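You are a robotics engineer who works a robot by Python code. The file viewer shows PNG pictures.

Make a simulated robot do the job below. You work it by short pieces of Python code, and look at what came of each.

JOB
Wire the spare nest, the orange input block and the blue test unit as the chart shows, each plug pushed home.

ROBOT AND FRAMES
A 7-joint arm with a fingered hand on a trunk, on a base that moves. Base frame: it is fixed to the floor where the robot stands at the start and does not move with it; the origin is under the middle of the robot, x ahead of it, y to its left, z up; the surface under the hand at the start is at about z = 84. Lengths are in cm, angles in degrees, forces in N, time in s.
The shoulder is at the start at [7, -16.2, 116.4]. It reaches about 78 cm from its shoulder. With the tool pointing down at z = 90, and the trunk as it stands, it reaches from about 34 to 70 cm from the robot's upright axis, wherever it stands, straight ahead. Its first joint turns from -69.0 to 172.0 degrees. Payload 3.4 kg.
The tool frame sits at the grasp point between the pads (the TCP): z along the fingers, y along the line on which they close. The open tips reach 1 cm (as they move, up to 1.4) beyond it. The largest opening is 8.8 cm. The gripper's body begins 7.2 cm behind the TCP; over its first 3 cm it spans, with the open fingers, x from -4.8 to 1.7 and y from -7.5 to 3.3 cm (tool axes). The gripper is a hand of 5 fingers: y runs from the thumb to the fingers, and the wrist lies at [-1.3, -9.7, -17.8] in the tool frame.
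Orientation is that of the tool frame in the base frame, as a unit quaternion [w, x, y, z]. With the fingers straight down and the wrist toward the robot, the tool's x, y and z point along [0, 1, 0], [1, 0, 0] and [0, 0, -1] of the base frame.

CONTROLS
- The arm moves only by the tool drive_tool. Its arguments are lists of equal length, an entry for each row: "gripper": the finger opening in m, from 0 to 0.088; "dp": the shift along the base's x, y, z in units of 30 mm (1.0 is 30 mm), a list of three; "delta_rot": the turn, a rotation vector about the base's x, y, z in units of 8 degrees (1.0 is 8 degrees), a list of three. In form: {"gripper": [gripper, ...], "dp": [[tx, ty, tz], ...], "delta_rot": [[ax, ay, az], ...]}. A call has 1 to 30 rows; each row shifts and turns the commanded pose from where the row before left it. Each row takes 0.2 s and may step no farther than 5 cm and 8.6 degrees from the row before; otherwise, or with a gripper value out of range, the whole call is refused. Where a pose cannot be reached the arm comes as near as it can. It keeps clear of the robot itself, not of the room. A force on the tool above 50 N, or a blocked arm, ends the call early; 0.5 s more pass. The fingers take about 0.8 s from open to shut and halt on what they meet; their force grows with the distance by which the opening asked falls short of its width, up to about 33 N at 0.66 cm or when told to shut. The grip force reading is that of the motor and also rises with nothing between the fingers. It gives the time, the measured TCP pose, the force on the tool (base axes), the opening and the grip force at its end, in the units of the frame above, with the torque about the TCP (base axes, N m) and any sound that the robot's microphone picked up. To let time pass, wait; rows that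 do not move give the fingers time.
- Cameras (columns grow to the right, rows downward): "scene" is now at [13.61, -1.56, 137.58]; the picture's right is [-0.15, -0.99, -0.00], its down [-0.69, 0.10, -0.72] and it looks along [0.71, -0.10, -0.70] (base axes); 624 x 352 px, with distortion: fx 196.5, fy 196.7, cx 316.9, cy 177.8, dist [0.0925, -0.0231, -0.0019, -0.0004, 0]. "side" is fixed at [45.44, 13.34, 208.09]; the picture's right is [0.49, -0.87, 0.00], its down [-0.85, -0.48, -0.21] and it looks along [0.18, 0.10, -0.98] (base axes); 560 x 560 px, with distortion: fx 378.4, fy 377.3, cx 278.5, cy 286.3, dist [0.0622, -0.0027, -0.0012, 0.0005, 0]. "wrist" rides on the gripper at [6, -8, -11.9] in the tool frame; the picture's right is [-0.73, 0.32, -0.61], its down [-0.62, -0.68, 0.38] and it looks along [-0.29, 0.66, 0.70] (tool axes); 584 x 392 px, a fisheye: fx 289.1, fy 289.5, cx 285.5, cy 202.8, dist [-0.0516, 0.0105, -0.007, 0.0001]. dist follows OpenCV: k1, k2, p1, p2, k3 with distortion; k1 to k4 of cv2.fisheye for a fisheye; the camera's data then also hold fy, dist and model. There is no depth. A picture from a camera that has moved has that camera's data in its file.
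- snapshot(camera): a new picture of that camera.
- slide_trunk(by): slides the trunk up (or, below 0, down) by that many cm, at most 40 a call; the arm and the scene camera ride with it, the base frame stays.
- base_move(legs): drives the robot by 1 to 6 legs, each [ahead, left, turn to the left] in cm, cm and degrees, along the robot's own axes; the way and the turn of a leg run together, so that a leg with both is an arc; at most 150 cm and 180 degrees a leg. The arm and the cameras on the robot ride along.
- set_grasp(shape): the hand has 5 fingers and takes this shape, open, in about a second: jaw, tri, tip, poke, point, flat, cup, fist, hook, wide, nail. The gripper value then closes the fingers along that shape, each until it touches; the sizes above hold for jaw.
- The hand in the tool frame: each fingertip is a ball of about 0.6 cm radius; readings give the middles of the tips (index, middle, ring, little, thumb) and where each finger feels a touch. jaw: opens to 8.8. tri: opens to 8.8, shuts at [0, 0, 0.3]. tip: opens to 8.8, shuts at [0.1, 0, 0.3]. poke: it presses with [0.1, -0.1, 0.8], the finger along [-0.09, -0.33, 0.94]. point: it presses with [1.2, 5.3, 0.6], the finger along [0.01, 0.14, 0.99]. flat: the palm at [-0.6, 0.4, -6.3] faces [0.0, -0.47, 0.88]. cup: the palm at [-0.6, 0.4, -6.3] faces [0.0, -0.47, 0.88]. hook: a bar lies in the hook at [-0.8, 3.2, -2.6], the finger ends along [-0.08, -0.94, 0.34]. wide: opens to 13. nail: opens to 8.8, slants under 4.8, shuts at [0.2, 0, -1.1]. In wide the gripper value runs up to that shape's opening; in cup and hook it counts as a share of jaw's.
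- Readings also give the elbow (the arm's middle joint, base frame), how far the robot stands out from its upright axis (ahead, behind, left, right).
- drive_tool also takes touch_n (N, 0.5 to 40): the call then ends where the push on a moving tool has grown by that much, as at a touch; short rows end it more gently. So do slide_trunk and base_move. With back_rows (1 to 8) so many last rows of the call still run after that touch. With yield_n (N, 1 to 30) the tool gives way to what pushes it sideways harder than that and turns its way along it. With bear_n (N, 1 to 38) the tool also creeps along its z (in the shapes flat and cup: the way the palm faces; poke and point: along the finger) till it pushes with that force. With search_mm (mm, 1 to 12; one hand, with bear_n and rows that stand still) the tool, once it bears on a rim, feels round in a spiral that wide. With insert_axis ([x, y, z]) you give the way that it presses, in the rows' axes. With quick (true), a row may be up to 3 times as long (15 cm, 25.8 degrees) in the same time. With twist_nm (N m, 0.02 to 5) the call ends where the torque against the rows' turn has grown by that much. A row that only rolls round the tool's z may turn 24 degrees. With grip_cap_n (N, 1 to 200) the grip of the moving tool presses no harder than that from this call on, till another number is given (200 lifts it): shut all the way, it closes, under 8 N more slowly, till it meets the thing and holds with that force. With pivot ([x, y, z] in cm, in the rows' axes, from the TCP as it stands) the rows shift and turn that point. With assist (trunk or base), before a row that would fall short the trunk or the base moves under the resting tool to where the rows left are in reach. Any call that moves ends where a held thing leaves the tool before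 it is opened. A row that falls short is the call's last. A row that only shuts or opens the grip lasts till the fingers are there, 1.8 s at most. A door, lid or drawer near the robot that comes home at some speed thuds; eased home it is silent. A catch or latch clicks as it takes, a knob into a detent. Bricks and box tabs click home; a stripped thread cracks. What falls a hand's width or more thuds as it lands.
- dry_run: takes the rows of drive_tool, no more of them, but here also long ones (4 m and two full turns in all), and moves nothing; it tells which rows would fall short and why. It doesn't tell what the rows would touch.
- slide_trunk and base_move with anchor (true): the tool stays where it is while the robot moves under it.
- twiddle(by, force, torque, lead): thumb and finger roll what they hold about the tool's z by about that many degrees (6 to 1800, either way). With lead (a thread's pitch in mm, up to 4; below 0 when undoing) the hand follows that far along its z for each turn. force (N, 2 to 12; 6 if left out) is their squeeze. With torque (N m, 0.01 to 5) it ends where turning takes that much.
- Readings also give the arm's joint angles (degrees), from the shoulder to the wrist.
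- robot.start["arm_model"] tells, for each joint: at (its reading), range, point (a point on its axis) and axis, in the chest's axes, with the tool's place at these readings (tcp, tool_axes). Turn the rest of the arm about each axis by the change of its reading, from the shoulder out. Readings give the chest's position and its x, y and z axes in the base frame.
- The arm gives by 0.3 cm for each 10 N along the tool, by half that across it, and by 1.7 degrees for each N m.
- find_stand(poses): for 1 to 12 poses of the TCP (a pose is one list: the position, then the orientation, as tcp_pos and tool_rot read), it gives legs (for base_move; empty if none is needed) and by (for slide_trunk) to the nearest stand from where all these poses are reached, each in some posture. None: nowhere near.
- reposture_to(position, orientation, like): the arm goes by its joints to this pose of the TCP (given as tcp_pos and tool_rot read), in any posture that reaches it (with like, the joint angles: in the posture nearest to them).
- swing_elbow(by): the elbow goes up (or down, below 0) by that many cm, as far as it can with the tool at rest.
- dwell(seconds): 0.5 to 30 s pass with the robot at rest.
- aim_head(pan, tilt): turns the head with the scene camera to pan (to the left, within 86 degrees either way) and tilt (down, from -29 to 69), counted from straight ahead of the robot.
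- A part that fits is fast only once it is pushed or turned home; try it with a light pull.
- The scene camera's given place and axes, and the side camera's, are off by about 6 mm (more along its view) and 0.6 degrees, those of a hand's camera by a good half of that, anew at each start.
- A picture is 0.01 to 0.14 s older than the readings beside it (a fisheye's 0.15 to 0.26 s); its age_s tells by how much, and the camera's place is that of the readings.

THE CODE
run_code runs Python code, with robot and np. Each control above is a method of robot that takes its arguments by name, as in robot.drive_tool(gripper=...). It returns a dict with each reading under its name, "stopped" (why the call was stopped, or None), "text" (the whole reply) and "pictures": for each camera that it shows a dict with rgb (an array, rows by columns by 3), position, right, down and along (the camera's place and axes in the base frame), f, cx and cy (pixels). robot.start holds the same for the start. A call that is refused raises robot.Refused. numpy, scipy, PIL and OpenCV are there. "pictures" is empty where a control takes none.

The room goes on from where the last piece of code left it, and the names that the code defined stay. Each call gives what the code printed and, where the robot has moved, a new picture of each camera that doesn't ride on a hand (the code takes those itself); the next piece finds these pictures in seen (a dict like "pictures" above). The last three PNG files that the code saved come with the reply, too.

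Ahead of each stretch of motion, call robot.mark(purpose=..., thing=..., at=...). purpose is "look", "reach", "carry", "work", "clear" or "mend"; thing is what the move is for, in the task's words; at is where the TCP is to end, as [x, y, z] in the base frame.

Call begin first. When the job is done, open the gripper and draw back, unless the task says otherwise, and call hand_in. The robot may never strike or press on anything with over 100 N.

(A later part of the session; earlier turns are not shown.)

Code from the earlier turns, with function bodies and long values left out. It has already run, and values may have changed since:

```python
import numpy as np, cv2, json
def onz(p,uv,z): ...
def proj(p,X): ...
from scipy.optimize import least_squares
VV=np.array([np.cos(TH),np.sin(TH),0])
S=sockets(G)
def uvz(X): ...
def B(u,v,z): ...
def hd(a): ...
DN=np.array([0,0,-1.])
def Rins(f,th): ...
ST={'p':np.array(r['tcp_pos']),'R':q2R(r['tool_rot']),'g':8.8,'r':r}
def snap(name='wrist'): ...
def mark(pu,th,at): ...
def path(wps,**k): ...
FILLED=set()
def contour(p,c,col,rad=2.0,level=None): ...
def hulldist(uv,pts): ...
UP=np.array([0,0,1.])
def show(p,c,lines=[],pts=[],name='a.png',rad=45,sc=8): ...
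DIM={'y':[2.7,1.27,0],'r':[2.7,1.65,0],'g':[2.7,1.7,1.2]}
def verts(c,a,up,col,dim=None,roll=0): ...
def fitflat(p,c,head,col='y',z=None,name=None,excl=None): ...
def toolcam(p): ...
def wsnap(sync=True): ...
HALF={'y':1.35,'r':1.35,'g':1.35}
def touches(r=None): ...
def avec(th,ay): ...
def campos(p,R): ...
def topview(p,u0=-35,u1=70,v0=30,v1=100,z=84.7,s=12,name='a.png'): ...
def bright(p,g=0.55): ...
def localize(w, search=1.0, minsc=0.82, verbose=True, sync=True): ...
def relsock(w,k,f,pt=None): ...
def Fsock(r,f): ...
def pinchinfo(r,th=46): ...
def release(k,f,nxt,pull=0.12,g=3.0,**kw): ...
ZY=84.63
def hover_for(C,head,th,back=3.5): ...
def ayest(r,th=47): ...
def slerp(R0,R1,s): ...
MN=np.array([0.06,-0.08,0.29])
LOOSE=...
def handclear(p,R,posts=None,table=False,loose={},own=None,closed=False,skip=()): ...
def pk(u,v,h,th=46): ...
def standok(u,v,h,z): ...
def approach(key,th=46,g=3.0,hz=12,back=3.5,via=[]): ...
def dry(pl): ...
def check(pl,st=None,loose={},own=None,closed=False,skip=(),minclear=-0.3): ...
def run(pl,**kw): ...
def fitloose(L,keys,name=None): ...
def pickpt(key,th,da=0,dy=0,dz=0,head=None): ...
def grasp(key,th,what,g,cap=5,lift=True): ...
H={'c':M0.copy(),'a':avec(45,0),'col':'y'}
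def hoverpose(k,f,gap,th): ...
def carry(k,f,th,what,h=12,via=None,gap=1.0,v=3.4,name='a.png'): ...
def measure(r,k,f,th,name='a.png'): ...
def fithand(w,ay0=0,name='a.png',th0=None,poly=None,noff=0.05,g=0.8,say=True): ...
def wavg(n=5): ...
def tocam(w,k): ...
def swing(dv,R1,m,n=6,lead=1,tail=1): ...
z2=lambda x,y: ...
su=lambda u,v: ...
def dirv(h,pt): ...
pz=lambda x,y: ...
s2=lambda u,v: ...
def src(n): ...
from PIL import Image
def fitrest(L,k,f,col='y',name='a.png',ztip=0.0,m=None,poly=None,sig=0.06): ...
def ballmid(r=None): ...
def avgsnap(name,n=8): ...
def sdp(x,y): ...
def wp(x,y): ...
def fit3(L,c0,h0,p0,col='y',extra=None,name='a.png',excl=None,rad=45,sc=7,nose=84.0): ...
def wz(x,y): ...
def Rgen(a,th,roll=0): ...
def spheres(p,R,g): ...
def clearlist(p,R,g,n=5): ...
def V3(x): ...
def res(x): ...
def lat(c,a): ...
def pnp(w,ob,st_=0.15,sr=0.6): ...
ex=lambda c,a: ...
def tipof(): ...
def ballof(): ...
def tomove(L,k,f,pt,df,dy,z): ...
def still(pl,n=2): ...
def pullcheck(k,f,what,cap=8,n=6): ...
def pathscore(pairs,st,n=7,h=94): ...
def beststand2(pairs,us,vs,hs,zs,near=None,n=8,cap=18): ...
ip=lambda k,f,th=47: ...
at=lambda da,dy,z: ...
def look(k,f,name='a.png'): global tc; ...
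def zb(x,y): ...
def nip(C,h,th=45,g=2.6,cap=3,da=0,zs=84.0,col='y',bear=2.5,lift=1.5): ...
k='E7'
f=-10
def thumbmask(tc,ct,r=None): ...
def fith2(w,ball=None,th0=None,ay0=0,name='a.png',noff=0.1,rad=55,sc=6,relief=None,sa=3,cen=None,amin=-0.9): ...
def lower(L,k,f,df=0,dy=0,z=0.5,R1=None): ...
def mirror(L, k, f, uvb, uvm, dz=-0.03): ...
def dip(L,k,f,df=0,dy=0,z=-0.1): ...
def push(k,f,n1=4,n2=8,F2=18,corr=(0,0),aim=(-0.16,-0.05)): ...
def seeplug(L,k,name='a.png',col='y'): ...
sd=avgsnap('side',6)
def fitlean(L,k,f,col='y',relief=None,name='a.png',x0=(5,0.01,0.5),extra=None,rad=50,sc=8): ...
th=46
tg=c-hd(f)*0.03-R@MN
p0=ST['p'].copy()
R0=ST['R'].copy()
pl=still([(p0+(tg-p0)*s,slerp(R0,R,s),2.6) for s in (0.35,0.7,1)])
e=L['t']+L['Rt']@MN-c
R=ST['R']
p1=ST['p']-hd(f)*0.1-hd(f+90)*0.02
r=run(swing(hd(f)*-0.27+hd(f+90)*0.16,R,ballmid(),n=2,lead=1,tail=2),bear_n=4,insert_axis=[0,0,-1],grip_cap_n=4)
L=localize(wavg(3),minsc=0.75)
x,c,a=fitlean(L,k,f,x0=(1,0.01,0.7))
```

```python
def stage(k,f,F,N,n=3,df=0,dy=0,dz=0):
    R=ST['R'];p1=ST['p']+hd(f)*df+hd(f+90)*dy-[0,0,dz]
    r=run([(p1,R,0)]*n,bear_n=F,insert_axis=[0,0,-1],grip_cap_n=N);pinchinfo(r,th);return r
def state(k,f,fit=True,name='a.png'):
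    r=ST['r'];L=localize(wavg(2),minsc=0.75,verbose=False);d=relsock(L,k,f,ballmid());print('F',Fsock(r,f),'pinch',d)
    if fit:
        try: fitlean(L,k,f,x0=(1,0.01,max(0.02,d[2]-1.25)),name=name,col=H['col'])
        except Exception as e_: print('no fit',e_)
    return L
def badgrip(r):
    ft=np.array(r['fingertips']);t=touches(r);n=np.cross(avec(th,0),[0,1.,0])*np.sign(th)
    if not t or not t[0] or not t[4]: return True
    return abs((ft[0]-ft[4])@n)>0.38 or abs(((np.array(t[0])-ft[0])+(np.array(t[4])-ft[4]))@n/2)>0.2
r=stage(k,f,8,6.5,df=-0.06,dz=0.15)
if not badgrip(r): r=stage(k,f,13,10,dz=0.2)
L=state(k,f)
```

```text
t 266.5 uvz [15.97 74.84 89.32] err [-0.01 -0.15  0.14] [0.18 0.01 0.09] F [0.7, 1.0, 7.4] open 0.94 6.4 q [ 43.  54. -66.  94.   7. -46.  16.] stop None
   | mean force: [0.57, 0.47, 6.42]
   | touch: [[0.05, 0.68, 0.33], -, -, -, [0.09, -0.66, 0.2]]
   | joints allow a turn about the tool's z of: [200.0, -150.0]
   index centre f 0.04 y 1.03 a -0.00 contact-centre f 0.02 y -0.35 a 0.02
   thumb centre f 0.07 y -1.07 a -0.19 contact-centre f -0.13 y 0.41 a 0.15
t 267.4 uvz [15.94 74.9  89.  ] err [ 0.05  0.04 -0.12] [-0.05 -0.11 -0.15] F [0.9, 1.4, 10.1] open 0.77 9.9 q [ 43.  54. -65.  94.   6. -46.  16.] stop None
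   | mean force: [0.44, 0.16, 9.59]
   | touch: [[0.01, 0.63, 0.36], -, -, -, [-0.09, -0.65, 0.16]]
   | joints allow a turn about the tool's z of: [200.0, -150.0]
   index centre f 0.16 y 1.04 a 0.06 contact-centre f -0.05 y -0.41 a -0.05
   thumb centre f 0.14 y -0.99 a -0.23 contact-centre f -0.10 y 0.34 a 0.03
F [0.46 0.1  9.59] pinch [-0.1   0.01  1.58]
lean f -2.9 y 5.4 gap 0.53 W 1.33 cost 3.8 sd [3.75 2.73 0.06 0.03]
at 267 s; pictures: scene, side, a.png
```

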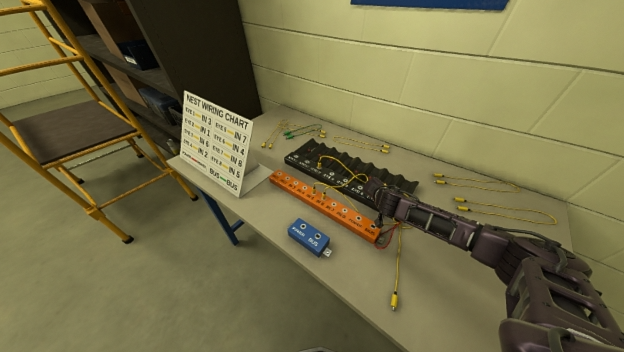

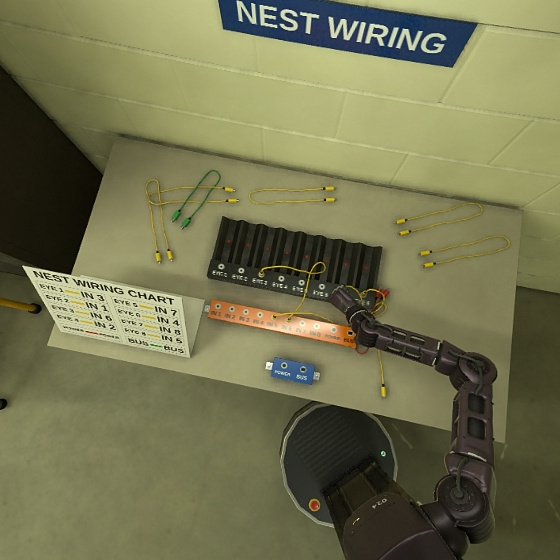

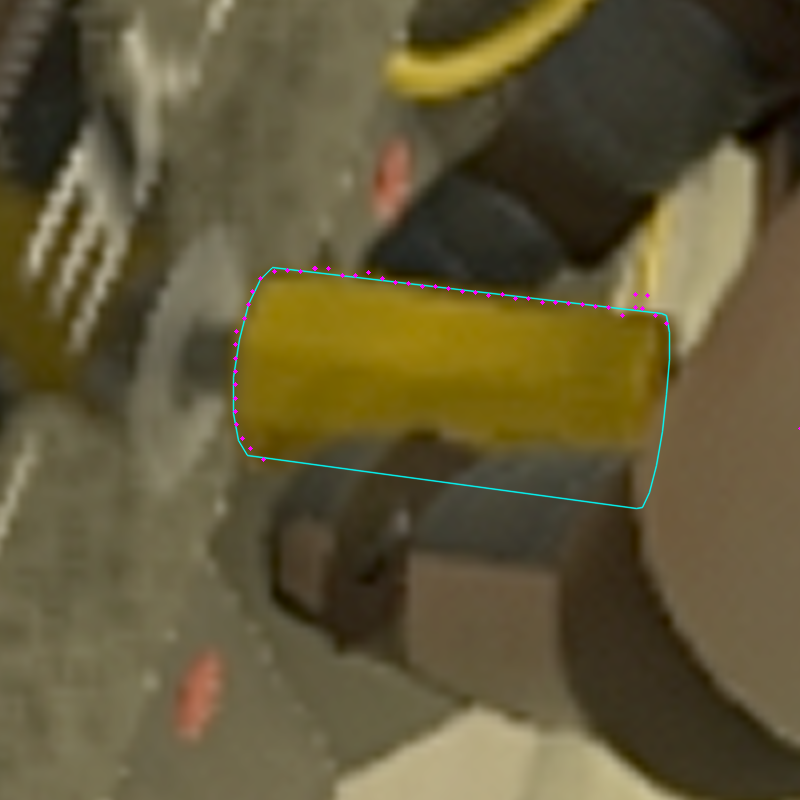

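```python
r=stage(k,f,19,14,n=6,df=0.07,dy=-0.14,dz=0.25);L=state(k,f)
```

```text
t 269.0 uvz [16.05 74.98 88.31] err [ 0.13 -0.01 -0.34] [ 0.26 -0.11 -0.09] F [2.8, 0.5, 16.1] open 0.77 13.9 q [ 42.  54. -65.  92.   5. -45.  17.] stop None
   | mean force: [1.49, 0.46, 13.28]
   | touch: [[0.12, 0.78, 0.41], -, -, -, [-0.08, -0.59, 0.13]]
   | joints allow a turn about the tool's z of: [190.0, -150.0]
   | heard: snap
   index centre f 0.16 y 1.04 a 0.06 contact-centre f -0.09 y -0.26 a 0.07
   thumb centre f 0.14 y -0.99 a -0.23 contact-centre f -0.13 y 0.40 a 0.02
F [ 1.54  0.27 13.28] pinch [ 0.09 -0.06  0.78]
lean f -3.9 y -0.3 gap 0.07 W 1.35 cost 6.5 sd [5.16 3.76 0.07 0.03]
at 269 s; pictures: scene, side, a.png
```

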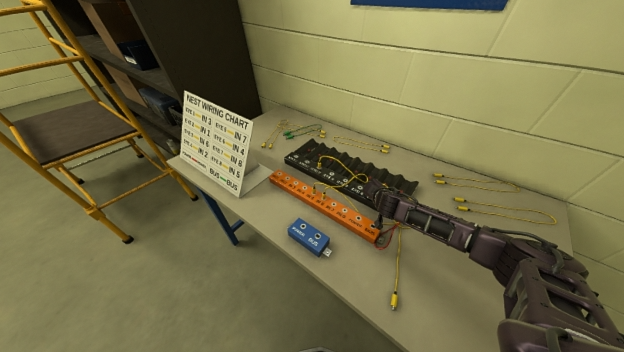

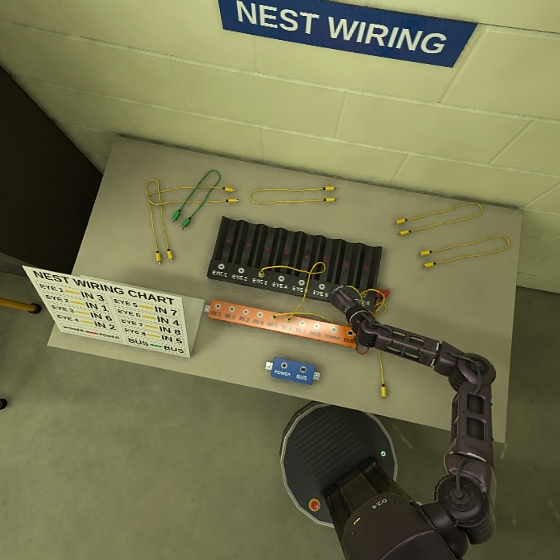

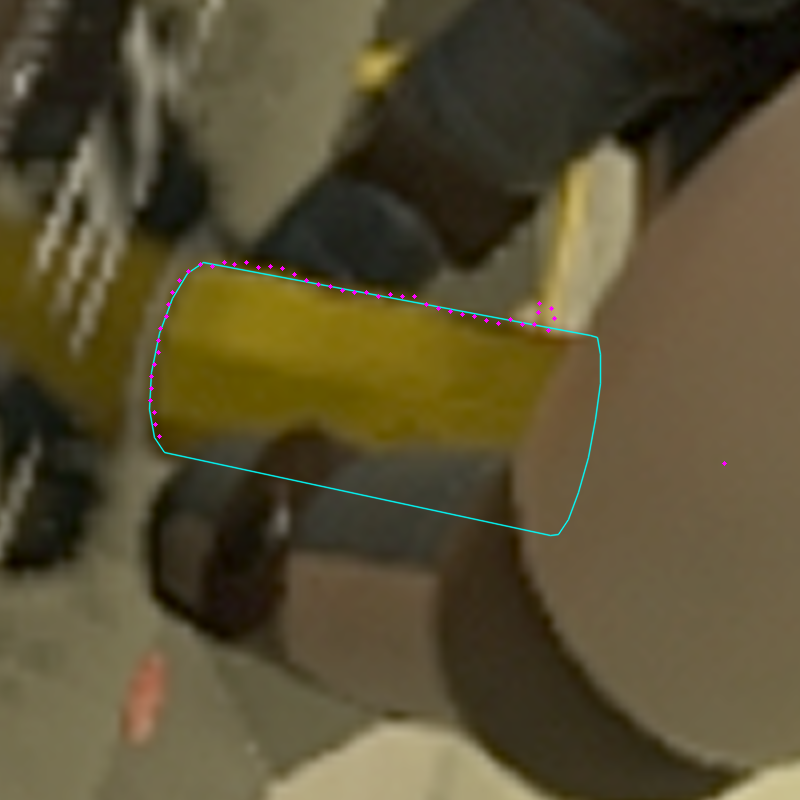

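```python
L=pullcheck(k,f,'EYE 7');seeplug(L,k,'c.png')
LOOSE.pop('B2');sc_=avgsnap('scene',4);C,h,e=fitflat(sc_,B(33.9,46.4,ZY),189);print(uvz(C),h,e)
th=45;hv,Rp=hover_for(C,h,th,3.3);R0=ST['R']
nxt=[(B(19,69,98),slerp(R0,Rp,0.15),3.0),(B(28,56,97),slerp(R0,Rp,0.65),3.0),(np.r_[hv[:2],91],slerp(R0,Rp,0.97),3.0),(hv,Rp,3.0)]
pl=release(k,f,nxt,pull=0);pl[0]=pl[1]=(pl[0][0]-[0,0,0.15],pl[0][1],3.0);pl=still(pl)
check(pl,skip=(k,))
```

```text
t 270.7 uvz [16.1  74.96 89.1 ] err [ 0.01 -0.15  1.  ] [-0.63  0.64 -0.1 ] F [1.4, 0.7, -0.2] open 0.7 7.8 q [ 43.  55. -65.  95.   8. -46.  15.] stop None
   | mean force: [2.19, 1.4, 2.31]
   | touch: [[0.14, 0.75, 0.29], -, -, -, [0.24, -0.56, 0.17]]
   | joints allow a turn about the tool's z of: [200.0, -150.0]
   index centre f 0.02 y 1.00 a 0.11 contact-centre f -0.04 y -0.25 a -0.06
   thumb centre f -0.02 y -1.05 a 0.06 contact-centre f -0.16 y 0.49 a -0.02
pull F [1.4, 0.7, -0.2] pinch [-0.02 -0.12  1.44]
[34.03 46.68 84.63] 191.30160641349102 0.2981107031413751
n 22 min score 16.4 clear (0.7, 'itip/2') at row 0
at 271 s; pictures: scene, side, c.png
```

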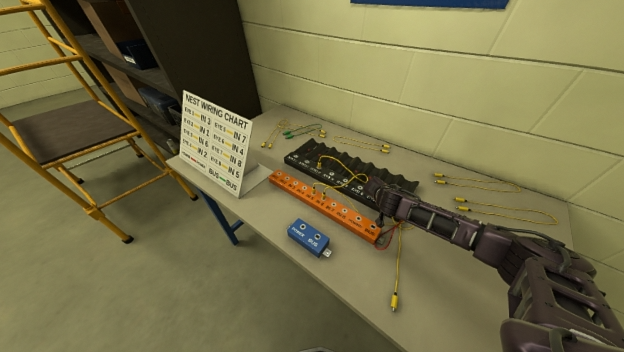

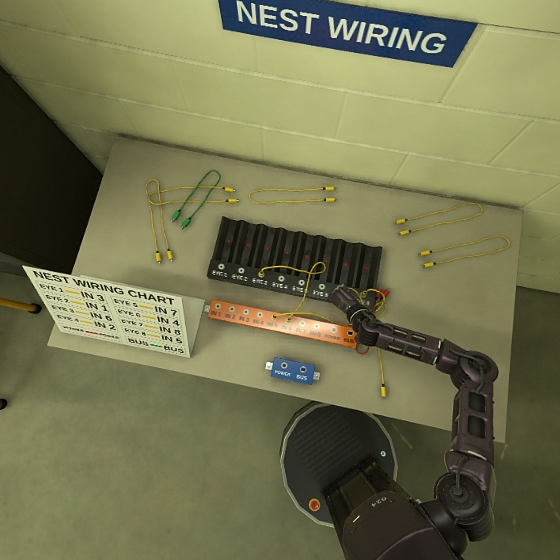

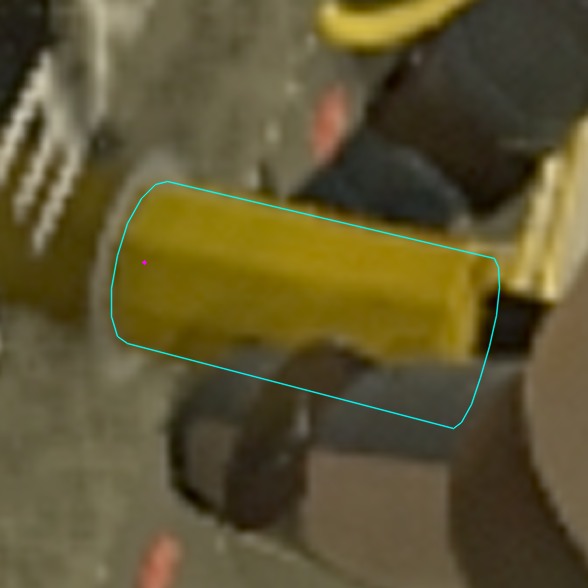

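```python
def pullcheck(k,f,what,cap=8,n=6):
    mark('work','light pull on the plug in '+what,ST['p']+[0,0,0.9])
    R=ST['R'];p1=ST['p']+[0,0,0.055*max(0,ST['r']['wrist_force'][2]-3)]
    r=run([(p1,R,0)]*n,bear_n=3.5,insert_axis=[0,0,1],grip_cap_n=cap);L=localize(wsnap(),verbose=False);pinchinfo(r,th)
    print('pull F',r['wrist_force'],'pinch',relsock(L,k,f,ballmid(r)));FILLED.add(k);return L
L=pullcheck(k,f,'EYE 7',n=3);seeplug(L,k,'c.png')
def letgo(k,f,nxt,g=3.0,**kw):
    R=ST['R'];a=ST['p']-[0,0,0.1]
    return [(a,R,g)]*2+path([(a-hd(f)*2.5+[0,0,2.0],R,g)]+nxt,p0=a,R0=R,g0=g,blend=2,**kw)
assert ST['r']['wrist_force'][2]<-1.5
pl=still(letgo(k,f,nxt));check(pl,skip=(k,))
mark('reach','other plug of the EYE 7 lead',hv);r=run(pl)
L=localize(wavg(3));C,h,e=fitflat(L,C,h,name='a.png');print(uvz(C),h,e)
sd=avgsnap('side',4);topview(sd,0,45,40,85,85,20,'b.png')
```

```text
t 271.9 uvz [16.03 75.24 89.58] err [0.22 0.   0.64] [ 0.27 -0.19  0.09] F [3.3, 0.2, -0.6] open 0.75 8.1 q [ 43.  55. -65.  95.   8. -47.  15.] stop None
   | mean force: [2.93, 0.58, -0.24]
   | touch: [[0.27, 0.57, 0.14], -, -, -, [0.08, -0.6, -0.08]]
   | joints allow a turn about the tool's z of: [200.0, -150.0]
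   index centre f -0.03 y 0.83 a 0.01 contact-centre f -0.20 y -0.26 a 0.03
   thumb centre f 0.05 y -0.89 a -0.19 contact-centre f -0.30 y 0.29 a -0.06
pull F [3.3, 0.2, -0.6] pinch [ 0.17 -0.09  2.16]
Traceback (most recent call last):
  File "code182", line 10, in <module>
    assert ST['r']['wrist_force'][2]<-1.5
           ^^^^^^^^^^^^^^^^^^^^^^^^^^^^^^
AssertionError
at 272 s; pictures: scene, side, c.png
```

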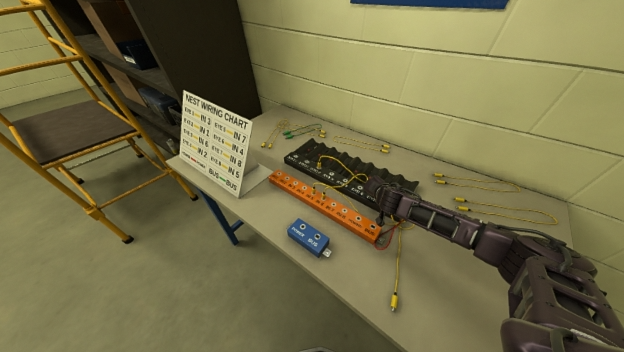

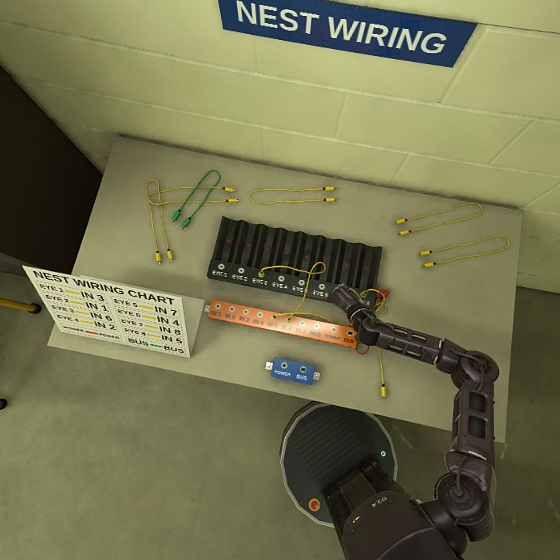

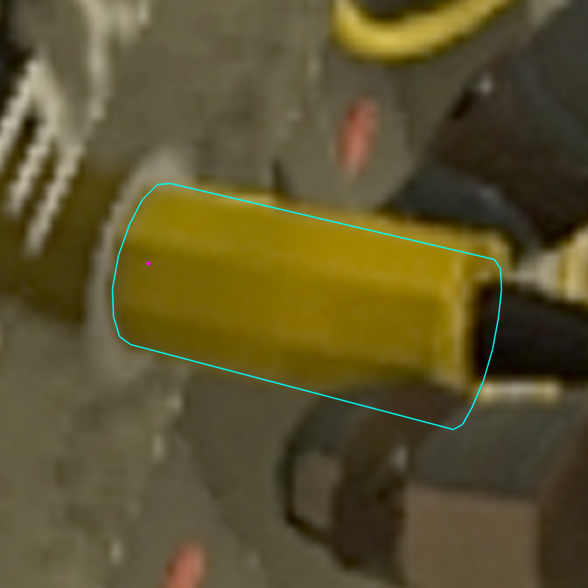

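```python
pl=still(letgo(k,f,nxt));check(pl,skip=(k,))
mark('reach','other plug of the EYE 7 lead',hv);r=run(pl)
L=localize(wavg(3));C,h,e=fitflat(L,C,h,name='a.png');print(uvz(C),h,e)
sd=avgsnap('side',4);topview(sd,0,45,40,85,85,20,'b.png')
```

```text
n 22 min score 16.4 clear (1.3, 'itip/2') at row 0
t 276.4 uvz [34.27 49.07 87.39] err [-0.16 -0.32  0.29] [0.08 0.05 0.21] F [0.2, 0.7, 0.6] open 2.91 0.0 q [ 29.  77. -69.  94. 138. -62. -59.] stop None
   | mean force: [0.42, 0.24, -0.15]
   | joints allow a turn about the tool's z of: [170.0, -30.0]
rings ['I7', 'I8', 'IP', 'IB', 'TP', 'TB'] shift uvz [-0.11  0.02  0.05] rot [ 0.08  0.04 -0.12] rms px 0.06
[34.08 46.62 84.63] 190.93903745495464 0.10871389683483579
at 276 s; pictures: scene, side, a.png, b.png
```

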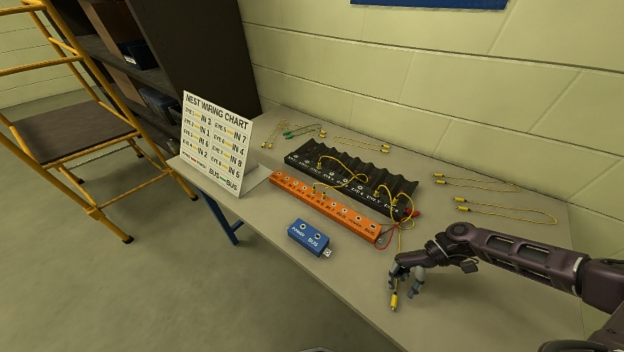

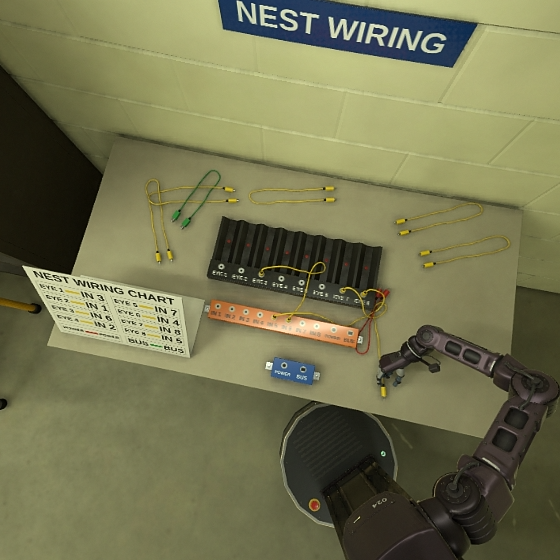

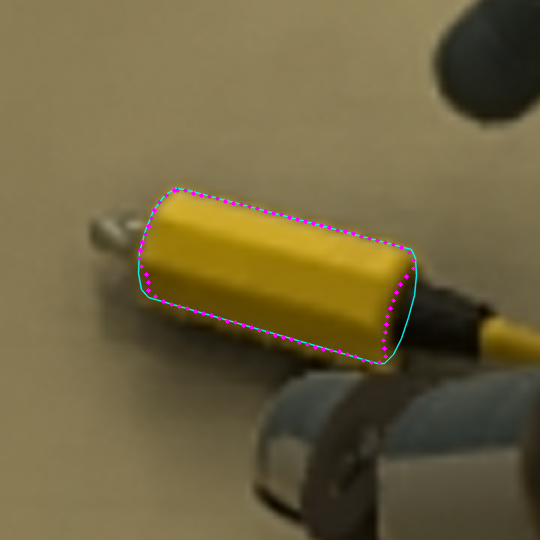

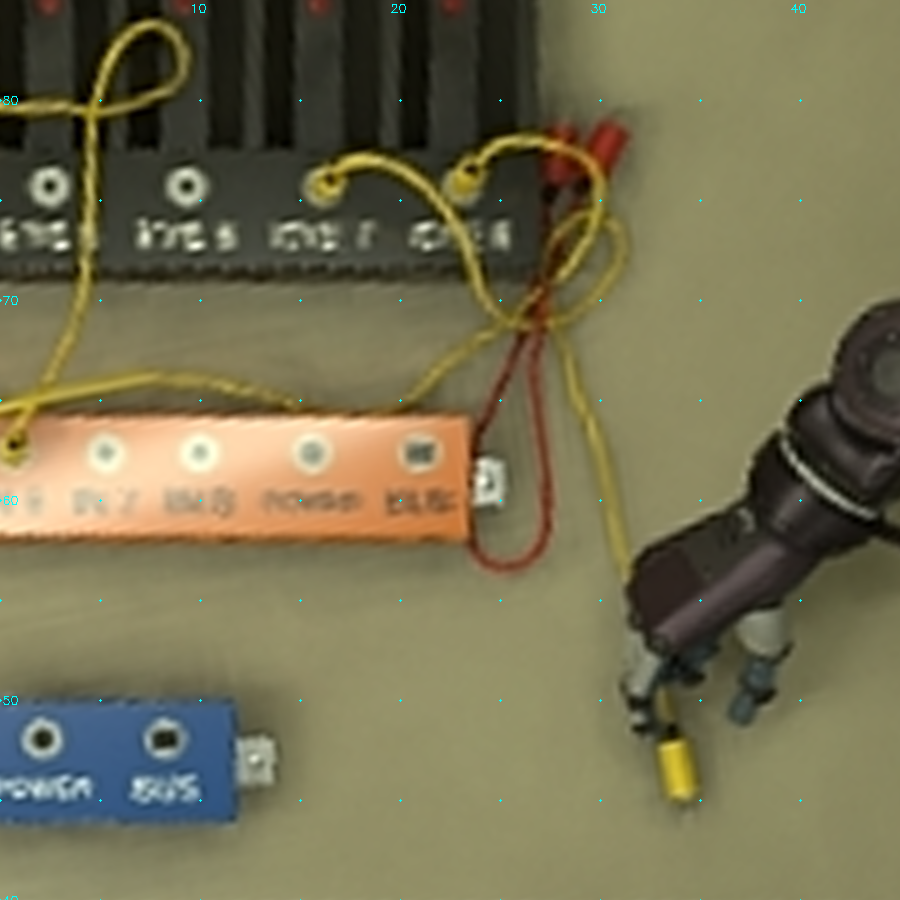

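```python
mark('reach','other plug of the EYE 7 lead',C);k='I8';f=22
r,L=nip(C,h-2,da=-0.15);print(badgrip(r))
```

```text
t 277.5 uvz [33.94 47.05 85.11] err [ 0.05  0.01 -0.  ] [0.09 0.09 0.16] F [0.6, -0.1, -0.9] open 2.6 0.0 q [ 29.  76. -74.  96. 140. -55. -61.] stop None
   | joints allow a turn about the tool's z of: [180.0, -30.0]
t 280.3 uvz [34.   47.04 84.98] err [ 0.06 -0.05 -0.13] [0.09 0.09 0.16] F [-0.5, -0.2, 3.5] open 0.86 1.9 q [ 29.  76. -74.  96. 140. -55. -61.] stop None
   | mean force: [-0.06, -0.27, 1.45]
   | touch: [[0.11, 0.69, 0.39], -, -, -, [0.08, -0.68, 0.45]]
   | joints allow a turn about the tool's z of: [180.0, -30.0]
   index centre f 0.10 y 1.04 a 0.11 contact-centre f -0.04 y -0.35 a -0.01
   thumb centre f 0.01 y -1.10 a 0.02 contact-centre f 0.12 y 0.42 a 0.11
rings ['I7', 'I8', 'IP', 'IB', 'TB'] shift uvz [-0.06 -0.05 -0.09] rot [-0.02 -0.    0.01] rms px 0.05
expected c [ 0.08 -0.19  0.51] ay [-2.5  0.9]
t 281.3 uvz [33.95 46.67 86.49] err [-0.01 -0.08  0.06] [ 0.1  -0.1  -0.02] F [-0.1, -0.1, 0.5] open 0.82 2.6 q [ 29.  78. -74.  99. 140. -54. -59.] stop None
   | touch: [[0.03, 0.65, 0.38], -, -, -, [-0.13, -0.72, 0.42]]
   | joints allow a turn about the tool's z of: [180.0, -30.0]
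   index centre f 0.10 y 1.04 a 0.11 contact-centre f 0.01 y -0.39 a -0.07
   thumb centre f 0.02 y -1.08 a 0.01 contact-centre f 0.23 y 0.36 a -0.05
False
at 281 s; pictures: scene, side
```

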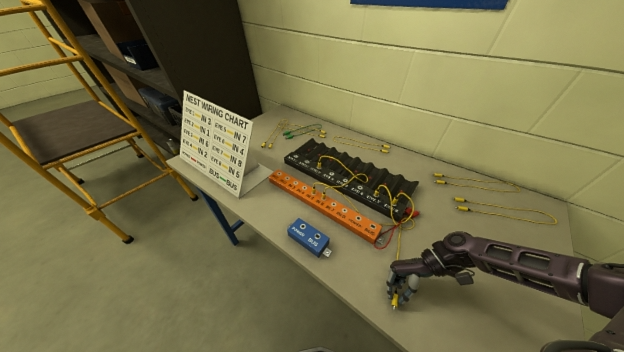

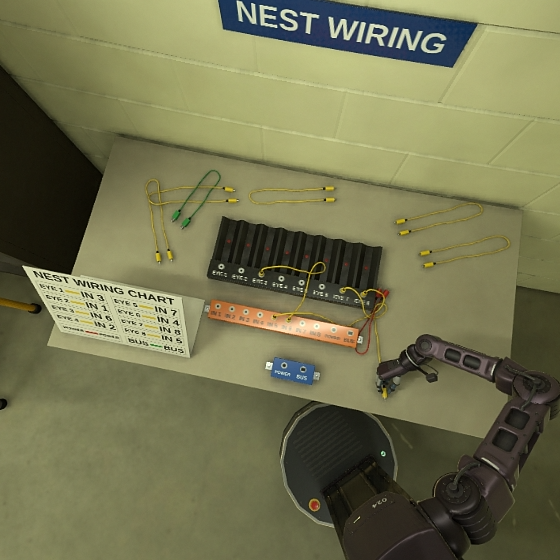

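```python
H.update(c=np.array([0.08,-0.1,0.52]),a=avec(46,-2));th=47
p,R=hoverpose(k,f,0.9,th);p0=ST['p'].copy();R0=ST['R'].copy()
Ra=Rgen(dirv(172,-8),45);Rb=Rgen(dirv(160,-42),45)
wps=[(B(26,48,90.5),Ra,None),(B(15,53,94),Rb,None),(np.r_[p[:2],93.5]-VV*1.5,slerp(Rb,R,0.8),None),(p,R,None)]
pl=still(path(wps,v=2.7,w=8,blend=3))
check(pl,closed=True);print('home',handclear(p-[0,0,1.9],R,closed=True),campos(p,R))
mark('carry','yellow plug to IN 8',p)
r=run(pl)
L=look(k,f)
```

```text
n 20 min score 21.2 clear (2.6, 'itip/0') at row 17
home (0.7, 'itip/0') [23.   52.34 94.59]
t 283.6 uvz [19.38 51.02 92.97] err [ -7.39 -12.32   2.42] [-23.17  59.24 -34.27] F [0.3, -0.1, 0.3] open 0.01 3.0 q [ 48.  73. -73. 126.  63. -40.  31.] stop stopped in row 9: the held thing left the tool; the commanded pose is now the measured one
   | joints allow a turn about the tool's z of: [50.0, -170.0]
   | stopped in row 9: the held thing left the tool; the commanded pose is now the measured one
rings ['I4', 'IB', 'TP', 'TB'] shift uvz [-0.44  0.17 -0.18] rot [-0.16 -0.17 -0.03] rms px 0.25
ay [-9.4]
at 284 s; pictures: scene, side, a.png
```

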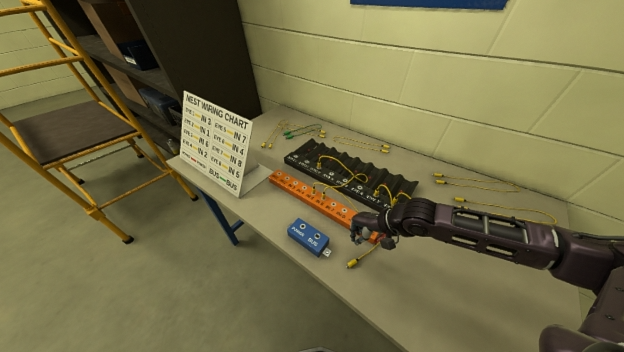

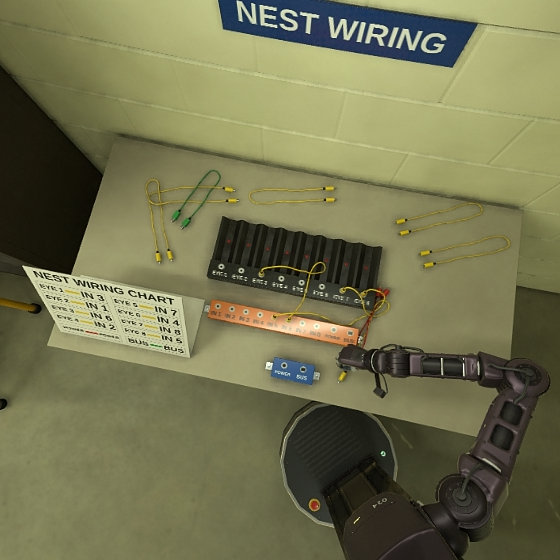

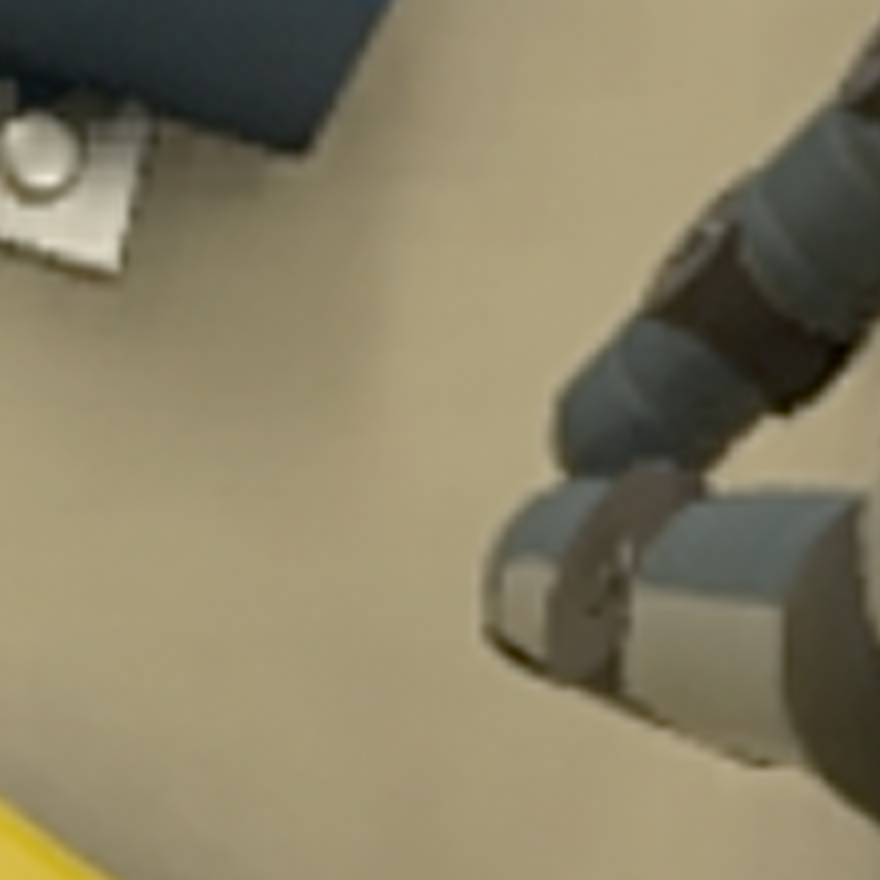

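```python
th=45;sc_=avgsnap('scene',4);sd=avgsnap('side',4);topview(sd,0,45,40,85,85,16,'b.png')
C,h,e=fitflat(sc_,onz(sc_,np.array([351.,264.]),ZY)[0],150);print(uvz(C),h,e);print(fitflat(sd,C,h)[1:])
hv,Rp=hover_for(C,h,th,3.0)
pl=still(path([(hv,Rp,2.1)],v=1.6,w=7));check(pl)
mark('mend','dropped yellow plug for IN 8',hv);r=run(pl)
L=localize(wavg(3));C,h,e=fitflat(L,C,h,name='a.png');print(uvz(C),h,e)
```

```text
[20.86 48.57 84.63] 156.91912783222088 0.31213288150123497
(153.99283083655752, 0.3928152841431949)
n 7 min score 24.2 clear (1.1, 'lpip/0') at row 4
t 285.1 uvz [22.71 50.13 86.94] err [-0.27 -0.57  0.05] [0.55 0.45 0.01] F [-0.2, 0.6, 0.1] open 1.98 0.0 q [ 24.  73. -64. 105. 137. -25. -34.] stop None
   | mean force: [0.25, 0.25, 0.04]
   | joints allow a turn about the tool's z of: [0.0, -70.0]
rings ['E5', 'E6', 'I4', 'I7', 'I8', 'TP', 'TB'] shift uvz [-0.12  0.09 -0.09] rot [-0.1  -0.2   0.01] rms px 0.15
[20.85 48.48 84.63] 156.6839404197832 0.23107113482070263
at 285 s; pictures: scene, side, b.png, a.png
```

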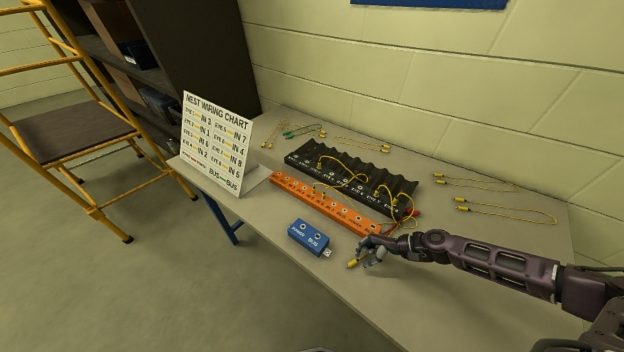

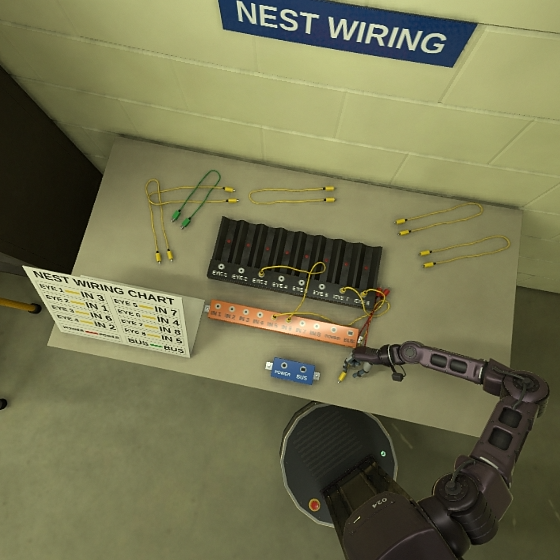

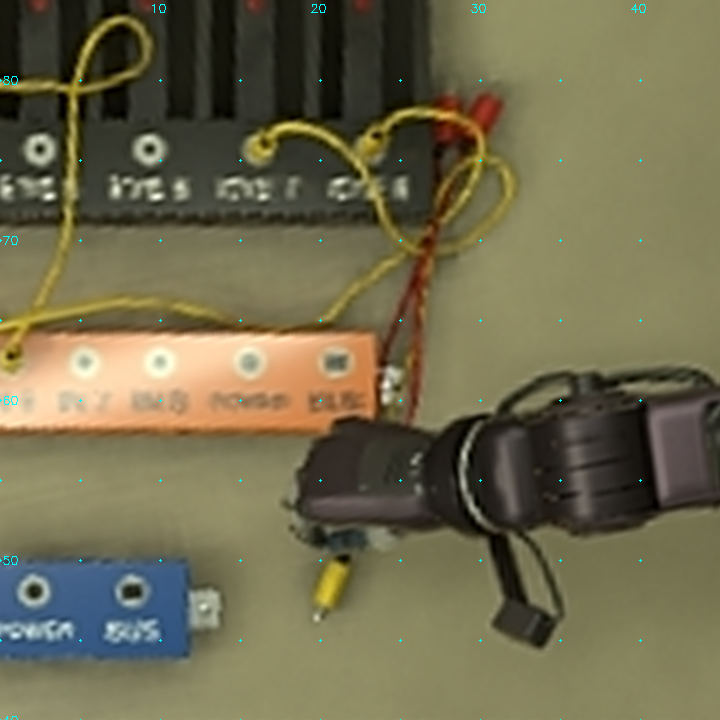

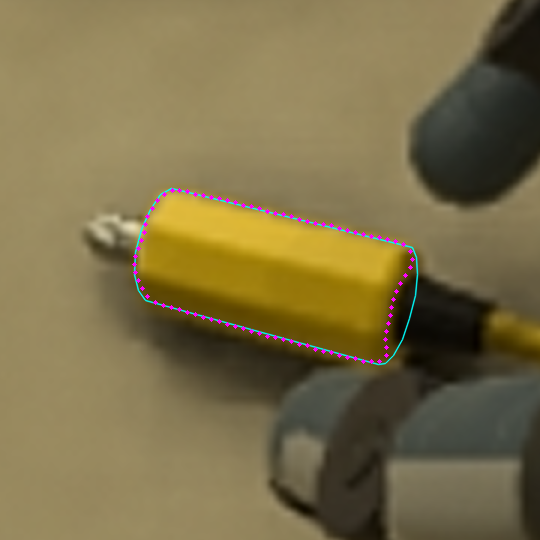

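```python
def nip(C,h,th=45,g=2.1,cap=3.3,da=-0.1,zs=84.0,col='y',bear=5,lift=1.5,roll=-4):
    R=Rgen(hd(h),th,roll*np.sign(th));p=np.r_[C[:2],zs+0.95]+hd(h)*da-R@MN
    pl=path([(p+[0,0,0.7]-hd(h)*0.5,R,g),(p,R,g)] if ST['p'][2]>p[2]+1 else [(p,R,g)],v=1.3,w=6,blend=0.4);assert dry(pl);run(pl)
    r=run([(p,R,g)]*2+[(p,R,0)]*5,bear_n=bear,insert_axis=[0,0,-1],grip_cap_n=cap);pinchinfo(r,th)
    L=localize(wavg(2));H.update(c=L['Rt'].T@(C-L['t']),a=L['Rt'].T@hd(h),col=col);print('expected c',H['c'],'ay',np.round(ayest(r,th),1))
    if lift:
        p=ST['p'].copy();R=ST['R'].copy();r=run([(p+[0,0,lift*s]+hd(h)*0.1*s,R,0) for s in (0.2,0.55,1,1)]);pinchinfo(r,th)
    return r,L
print(uvz(Rgen(hd(h),45,-4)[:,1]))
mark('mend','dropped yellow plug for IN 8',C);r,L=nip(C,h);L=look(k,f)
```

```text
[-0.92  0.39  0.07]
t 286.1 uvz [20.97 48.58 85.25] err [-0.22 -0.12  0.13] [-0.18  0.22  0.37] F [-0.1, 0.1, 0.0] open 1.99 0.1 q [ 20.  68. -62. 104. 138. -21. -39.] stop None
   | joints allow a turn about the tool's z of: [10.0, -70.0]
t 288.1 uvz [21.15 48.64 84.97] err [-0.11 -0.28 -0.15] [-0.22  0.23  0.27] F [-0.5, -0.9, 3.5] open 0.95 3.2 q [ 19.  68. -62. 103. 138. -22. -40.] stop None
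   | mean force: [0.41, -0.66, 2.93]
   | touch: [[0.09, 0.58, 0.43], -, -, -, [0.02, -0.96, 0.55]]
   | joints allow a turn about the tool's z of: [10.0, -70.0]
   index centre f 0.07 y 1.00 a 0.11 contact-centre f 0.04 y -0.42 a 0.01
   thumb centre f -0.12 y -1.20 a 0.21 contact-centre f 0.36 y 0.24 a -0.05
rings ['E4', 'E5', 'E6', 'I4', 'I7', 'I8', 'IP', 'TP', 'TB'] shift uvz [-0.16  0.02 -0.11] rot [ 0.   -0.01  0.  ] rms px 0.07
expected c [0.05 0.   0.27] ay [2.4 1.3]
t 289.2 uvz [21.17 48.49 86.28] err [-0.02 -0.28 -0.  ] [ 0.15 -0.01  0.  ] F [-0.4, -0.5, -0.1] open 0.92 2.7 q [ 21.  70. -62. 106. 136. -20. -36.] stop None
   | touch: [[-0.07, 0.68, 0.4], -, -, -, [0.0, -0.69, 0.38]]
   | joints allow a turn about the tool's z of: [0.0, -70.0]
   index centre f 0.06 y 1.08 a 0.13 contact-centre f 0.14 y -0.40 a -0.14
   thumb centre f -0.02 y -1.15 a -0.01 contact-centre f 0.16 y 0.46 a 0.03
   index centre f 0.06 y 1.08 a 0.13 contact-centre f 0.14 y -0.40 a -0.14
   thumb centre f -0.02 y -1.15 a -0.01 contact-centre f 0.16 y 0.46 a 0.03
rings ['E5', 'E6', 'I4', 'I7', 'I8', 'TP', 'TB'] shift uvz [-0.1   0.   -0.16] rot [-0.07 -0.05 -0.01] rms px 0.08
ay [-3.4  1.5]
at 289 s; pictures: scene, side, a.png
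```

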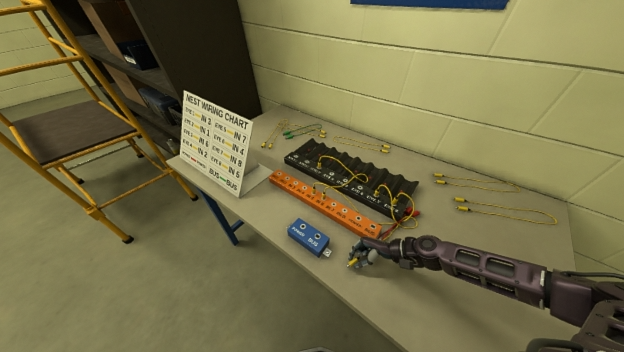

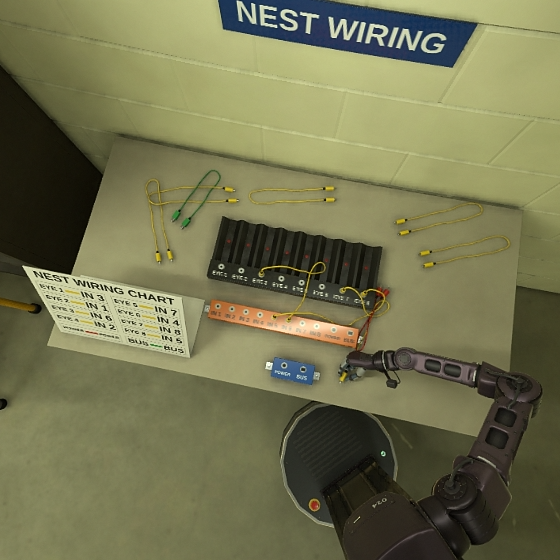

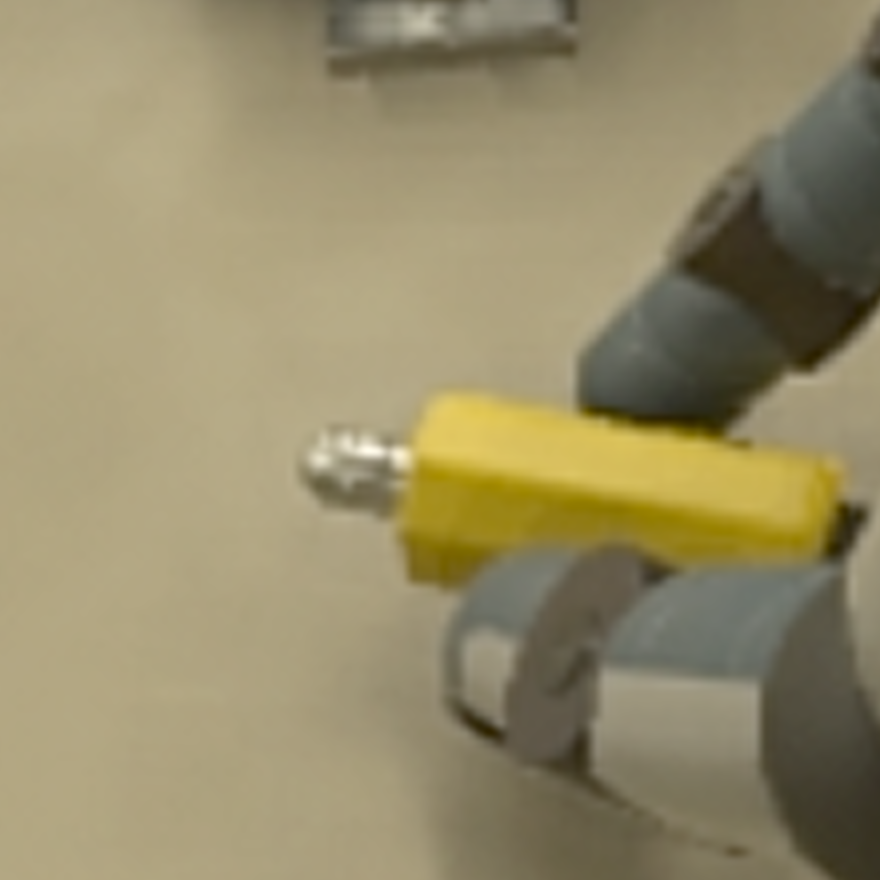

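```python
H.update(c=np.array([0.05,-0.08,0.5]),a=avec(46,-2));th=47
p,R=hoverpose(k,f,0.9,th);p0=ST['p'].copy();R0=ST['R'].copy()
Ra=Rgen(dirv(157,-22),45);Rb=Rgen(dirv(155,-52),45)
wps=[(B(21,52.5,91.5),Ra,None),(B(16,57.5,94.5),Rb,None),(np.r_[p[:2],93.3]-VV*0.7,slerp(Rb,R,0.85),None),(p,R,None)]
pl=still(path(wps,v=2.5,w=8.4,blend=3))
check(pl,closed=True)
mark('carry','yellow plug to IN 8',p)
r=run(pl)
L=look(k,f);sd=snap('side');topview(sd,0,45,40,85,85,16,'b.png')
```

```text
n 17 min score 22.0 clear (2.6, 'itip/0') at row 14
t 291.6 uvz [15.14 57.92 94.45] err [-2.06 -6.22  3.94] [ -9.62  35.15 -38.72] F [0.8, -0.2, 0.4] open 0.0 2.9 q [ 63.  63. -83. 125.  34. -60.  45.] stop stopped in row 10: the held thing left the tool; the commanded pose is now the measured one
   | joints allow a turn about the tool's z of: [30.0, -170.0]
   | stopped in row 10: the held thing left the tool; the commanded pose is now the measured one
rings ['I2', 'I3', 'I4', 'I7', 'I8', 'IP', 'TP', 'TB'] shift uvz [-0.16 -0.05 -0.08] rot [-0.01 -0.07 -0.06] rms px 0.10
ay [-8.7]
at 293 s; pictures: scene, side, a.png, b.png
```

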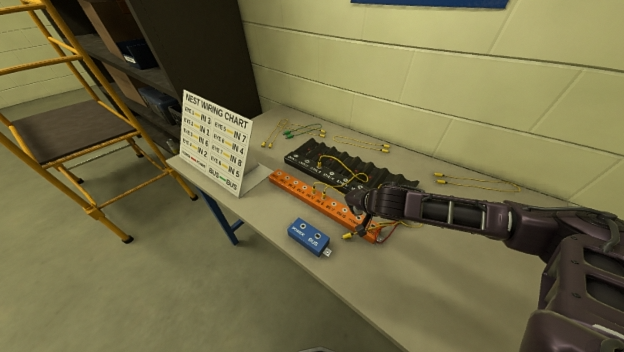

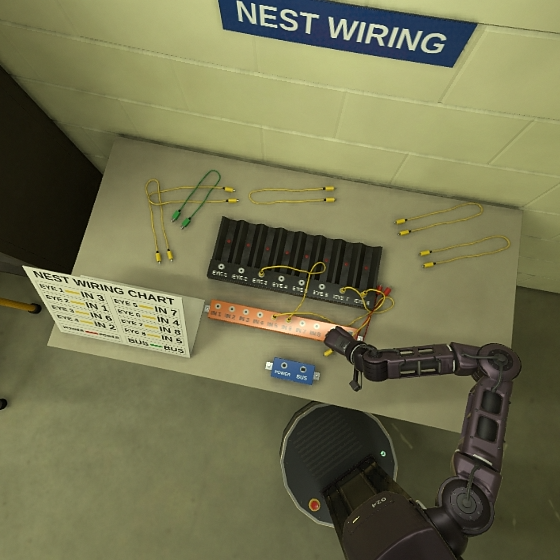

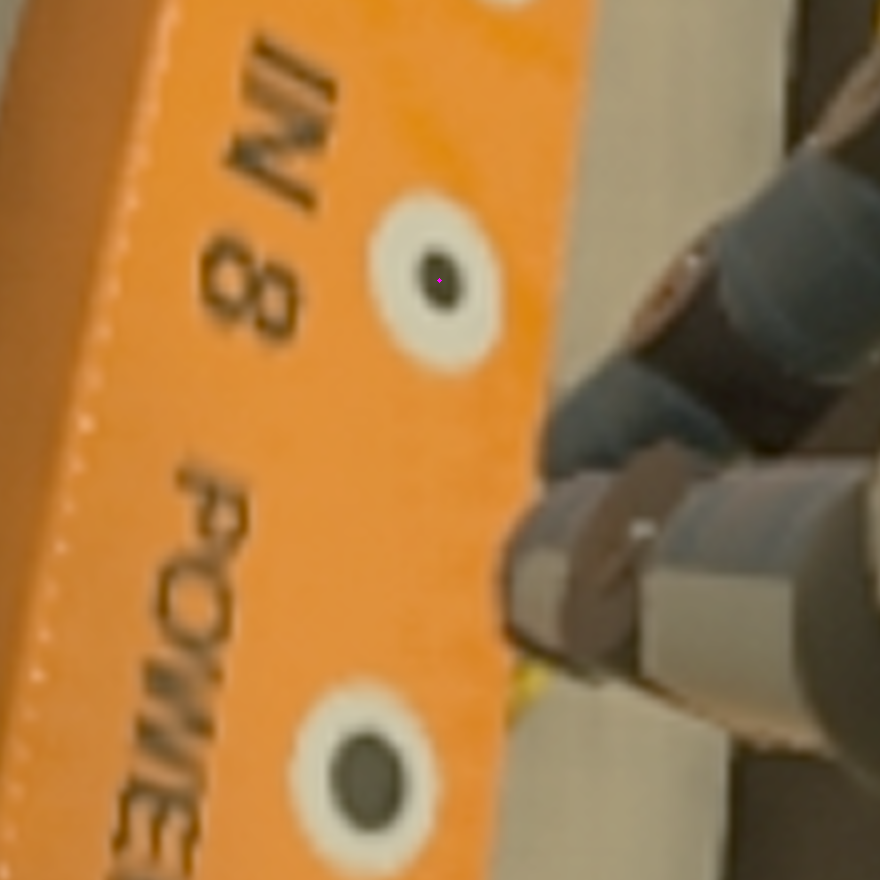

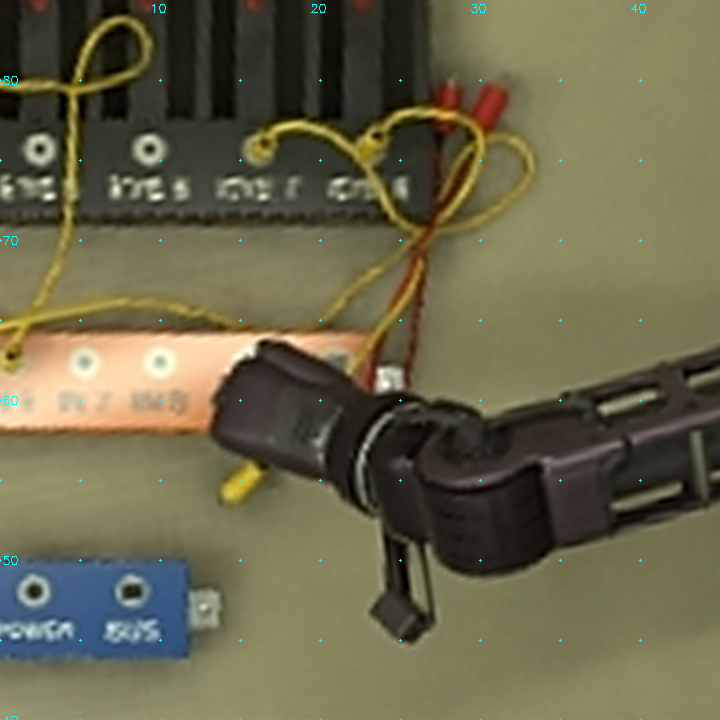

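```python
L=localize(wavg(3));sd=avgsnap('side',6);sc_=avgsnap('scene',6);c0=B(15,54.7,85.2)
Image.fromarray(bright(L,0.8)['rgb']).resize((1168,784),Image.LANCZOS).save('a.png')
Image.fromarray(np.hstack([show(P_,c0,[],[proj(P_,c0)],None,rad=25,sc=12) for P_ in (sd,sc_)])).save('b.png')
```

```text
rings ['I2', 'I3', 'I4', 'I7', 'I8', 'IP', 'TP', 'TB'] shift uvz [-0.16 -0.05 -0.08] rot [-0.01 -0.06 -0.05] rms px 0.10
at 293 s; pictures: a.png, b.png
```

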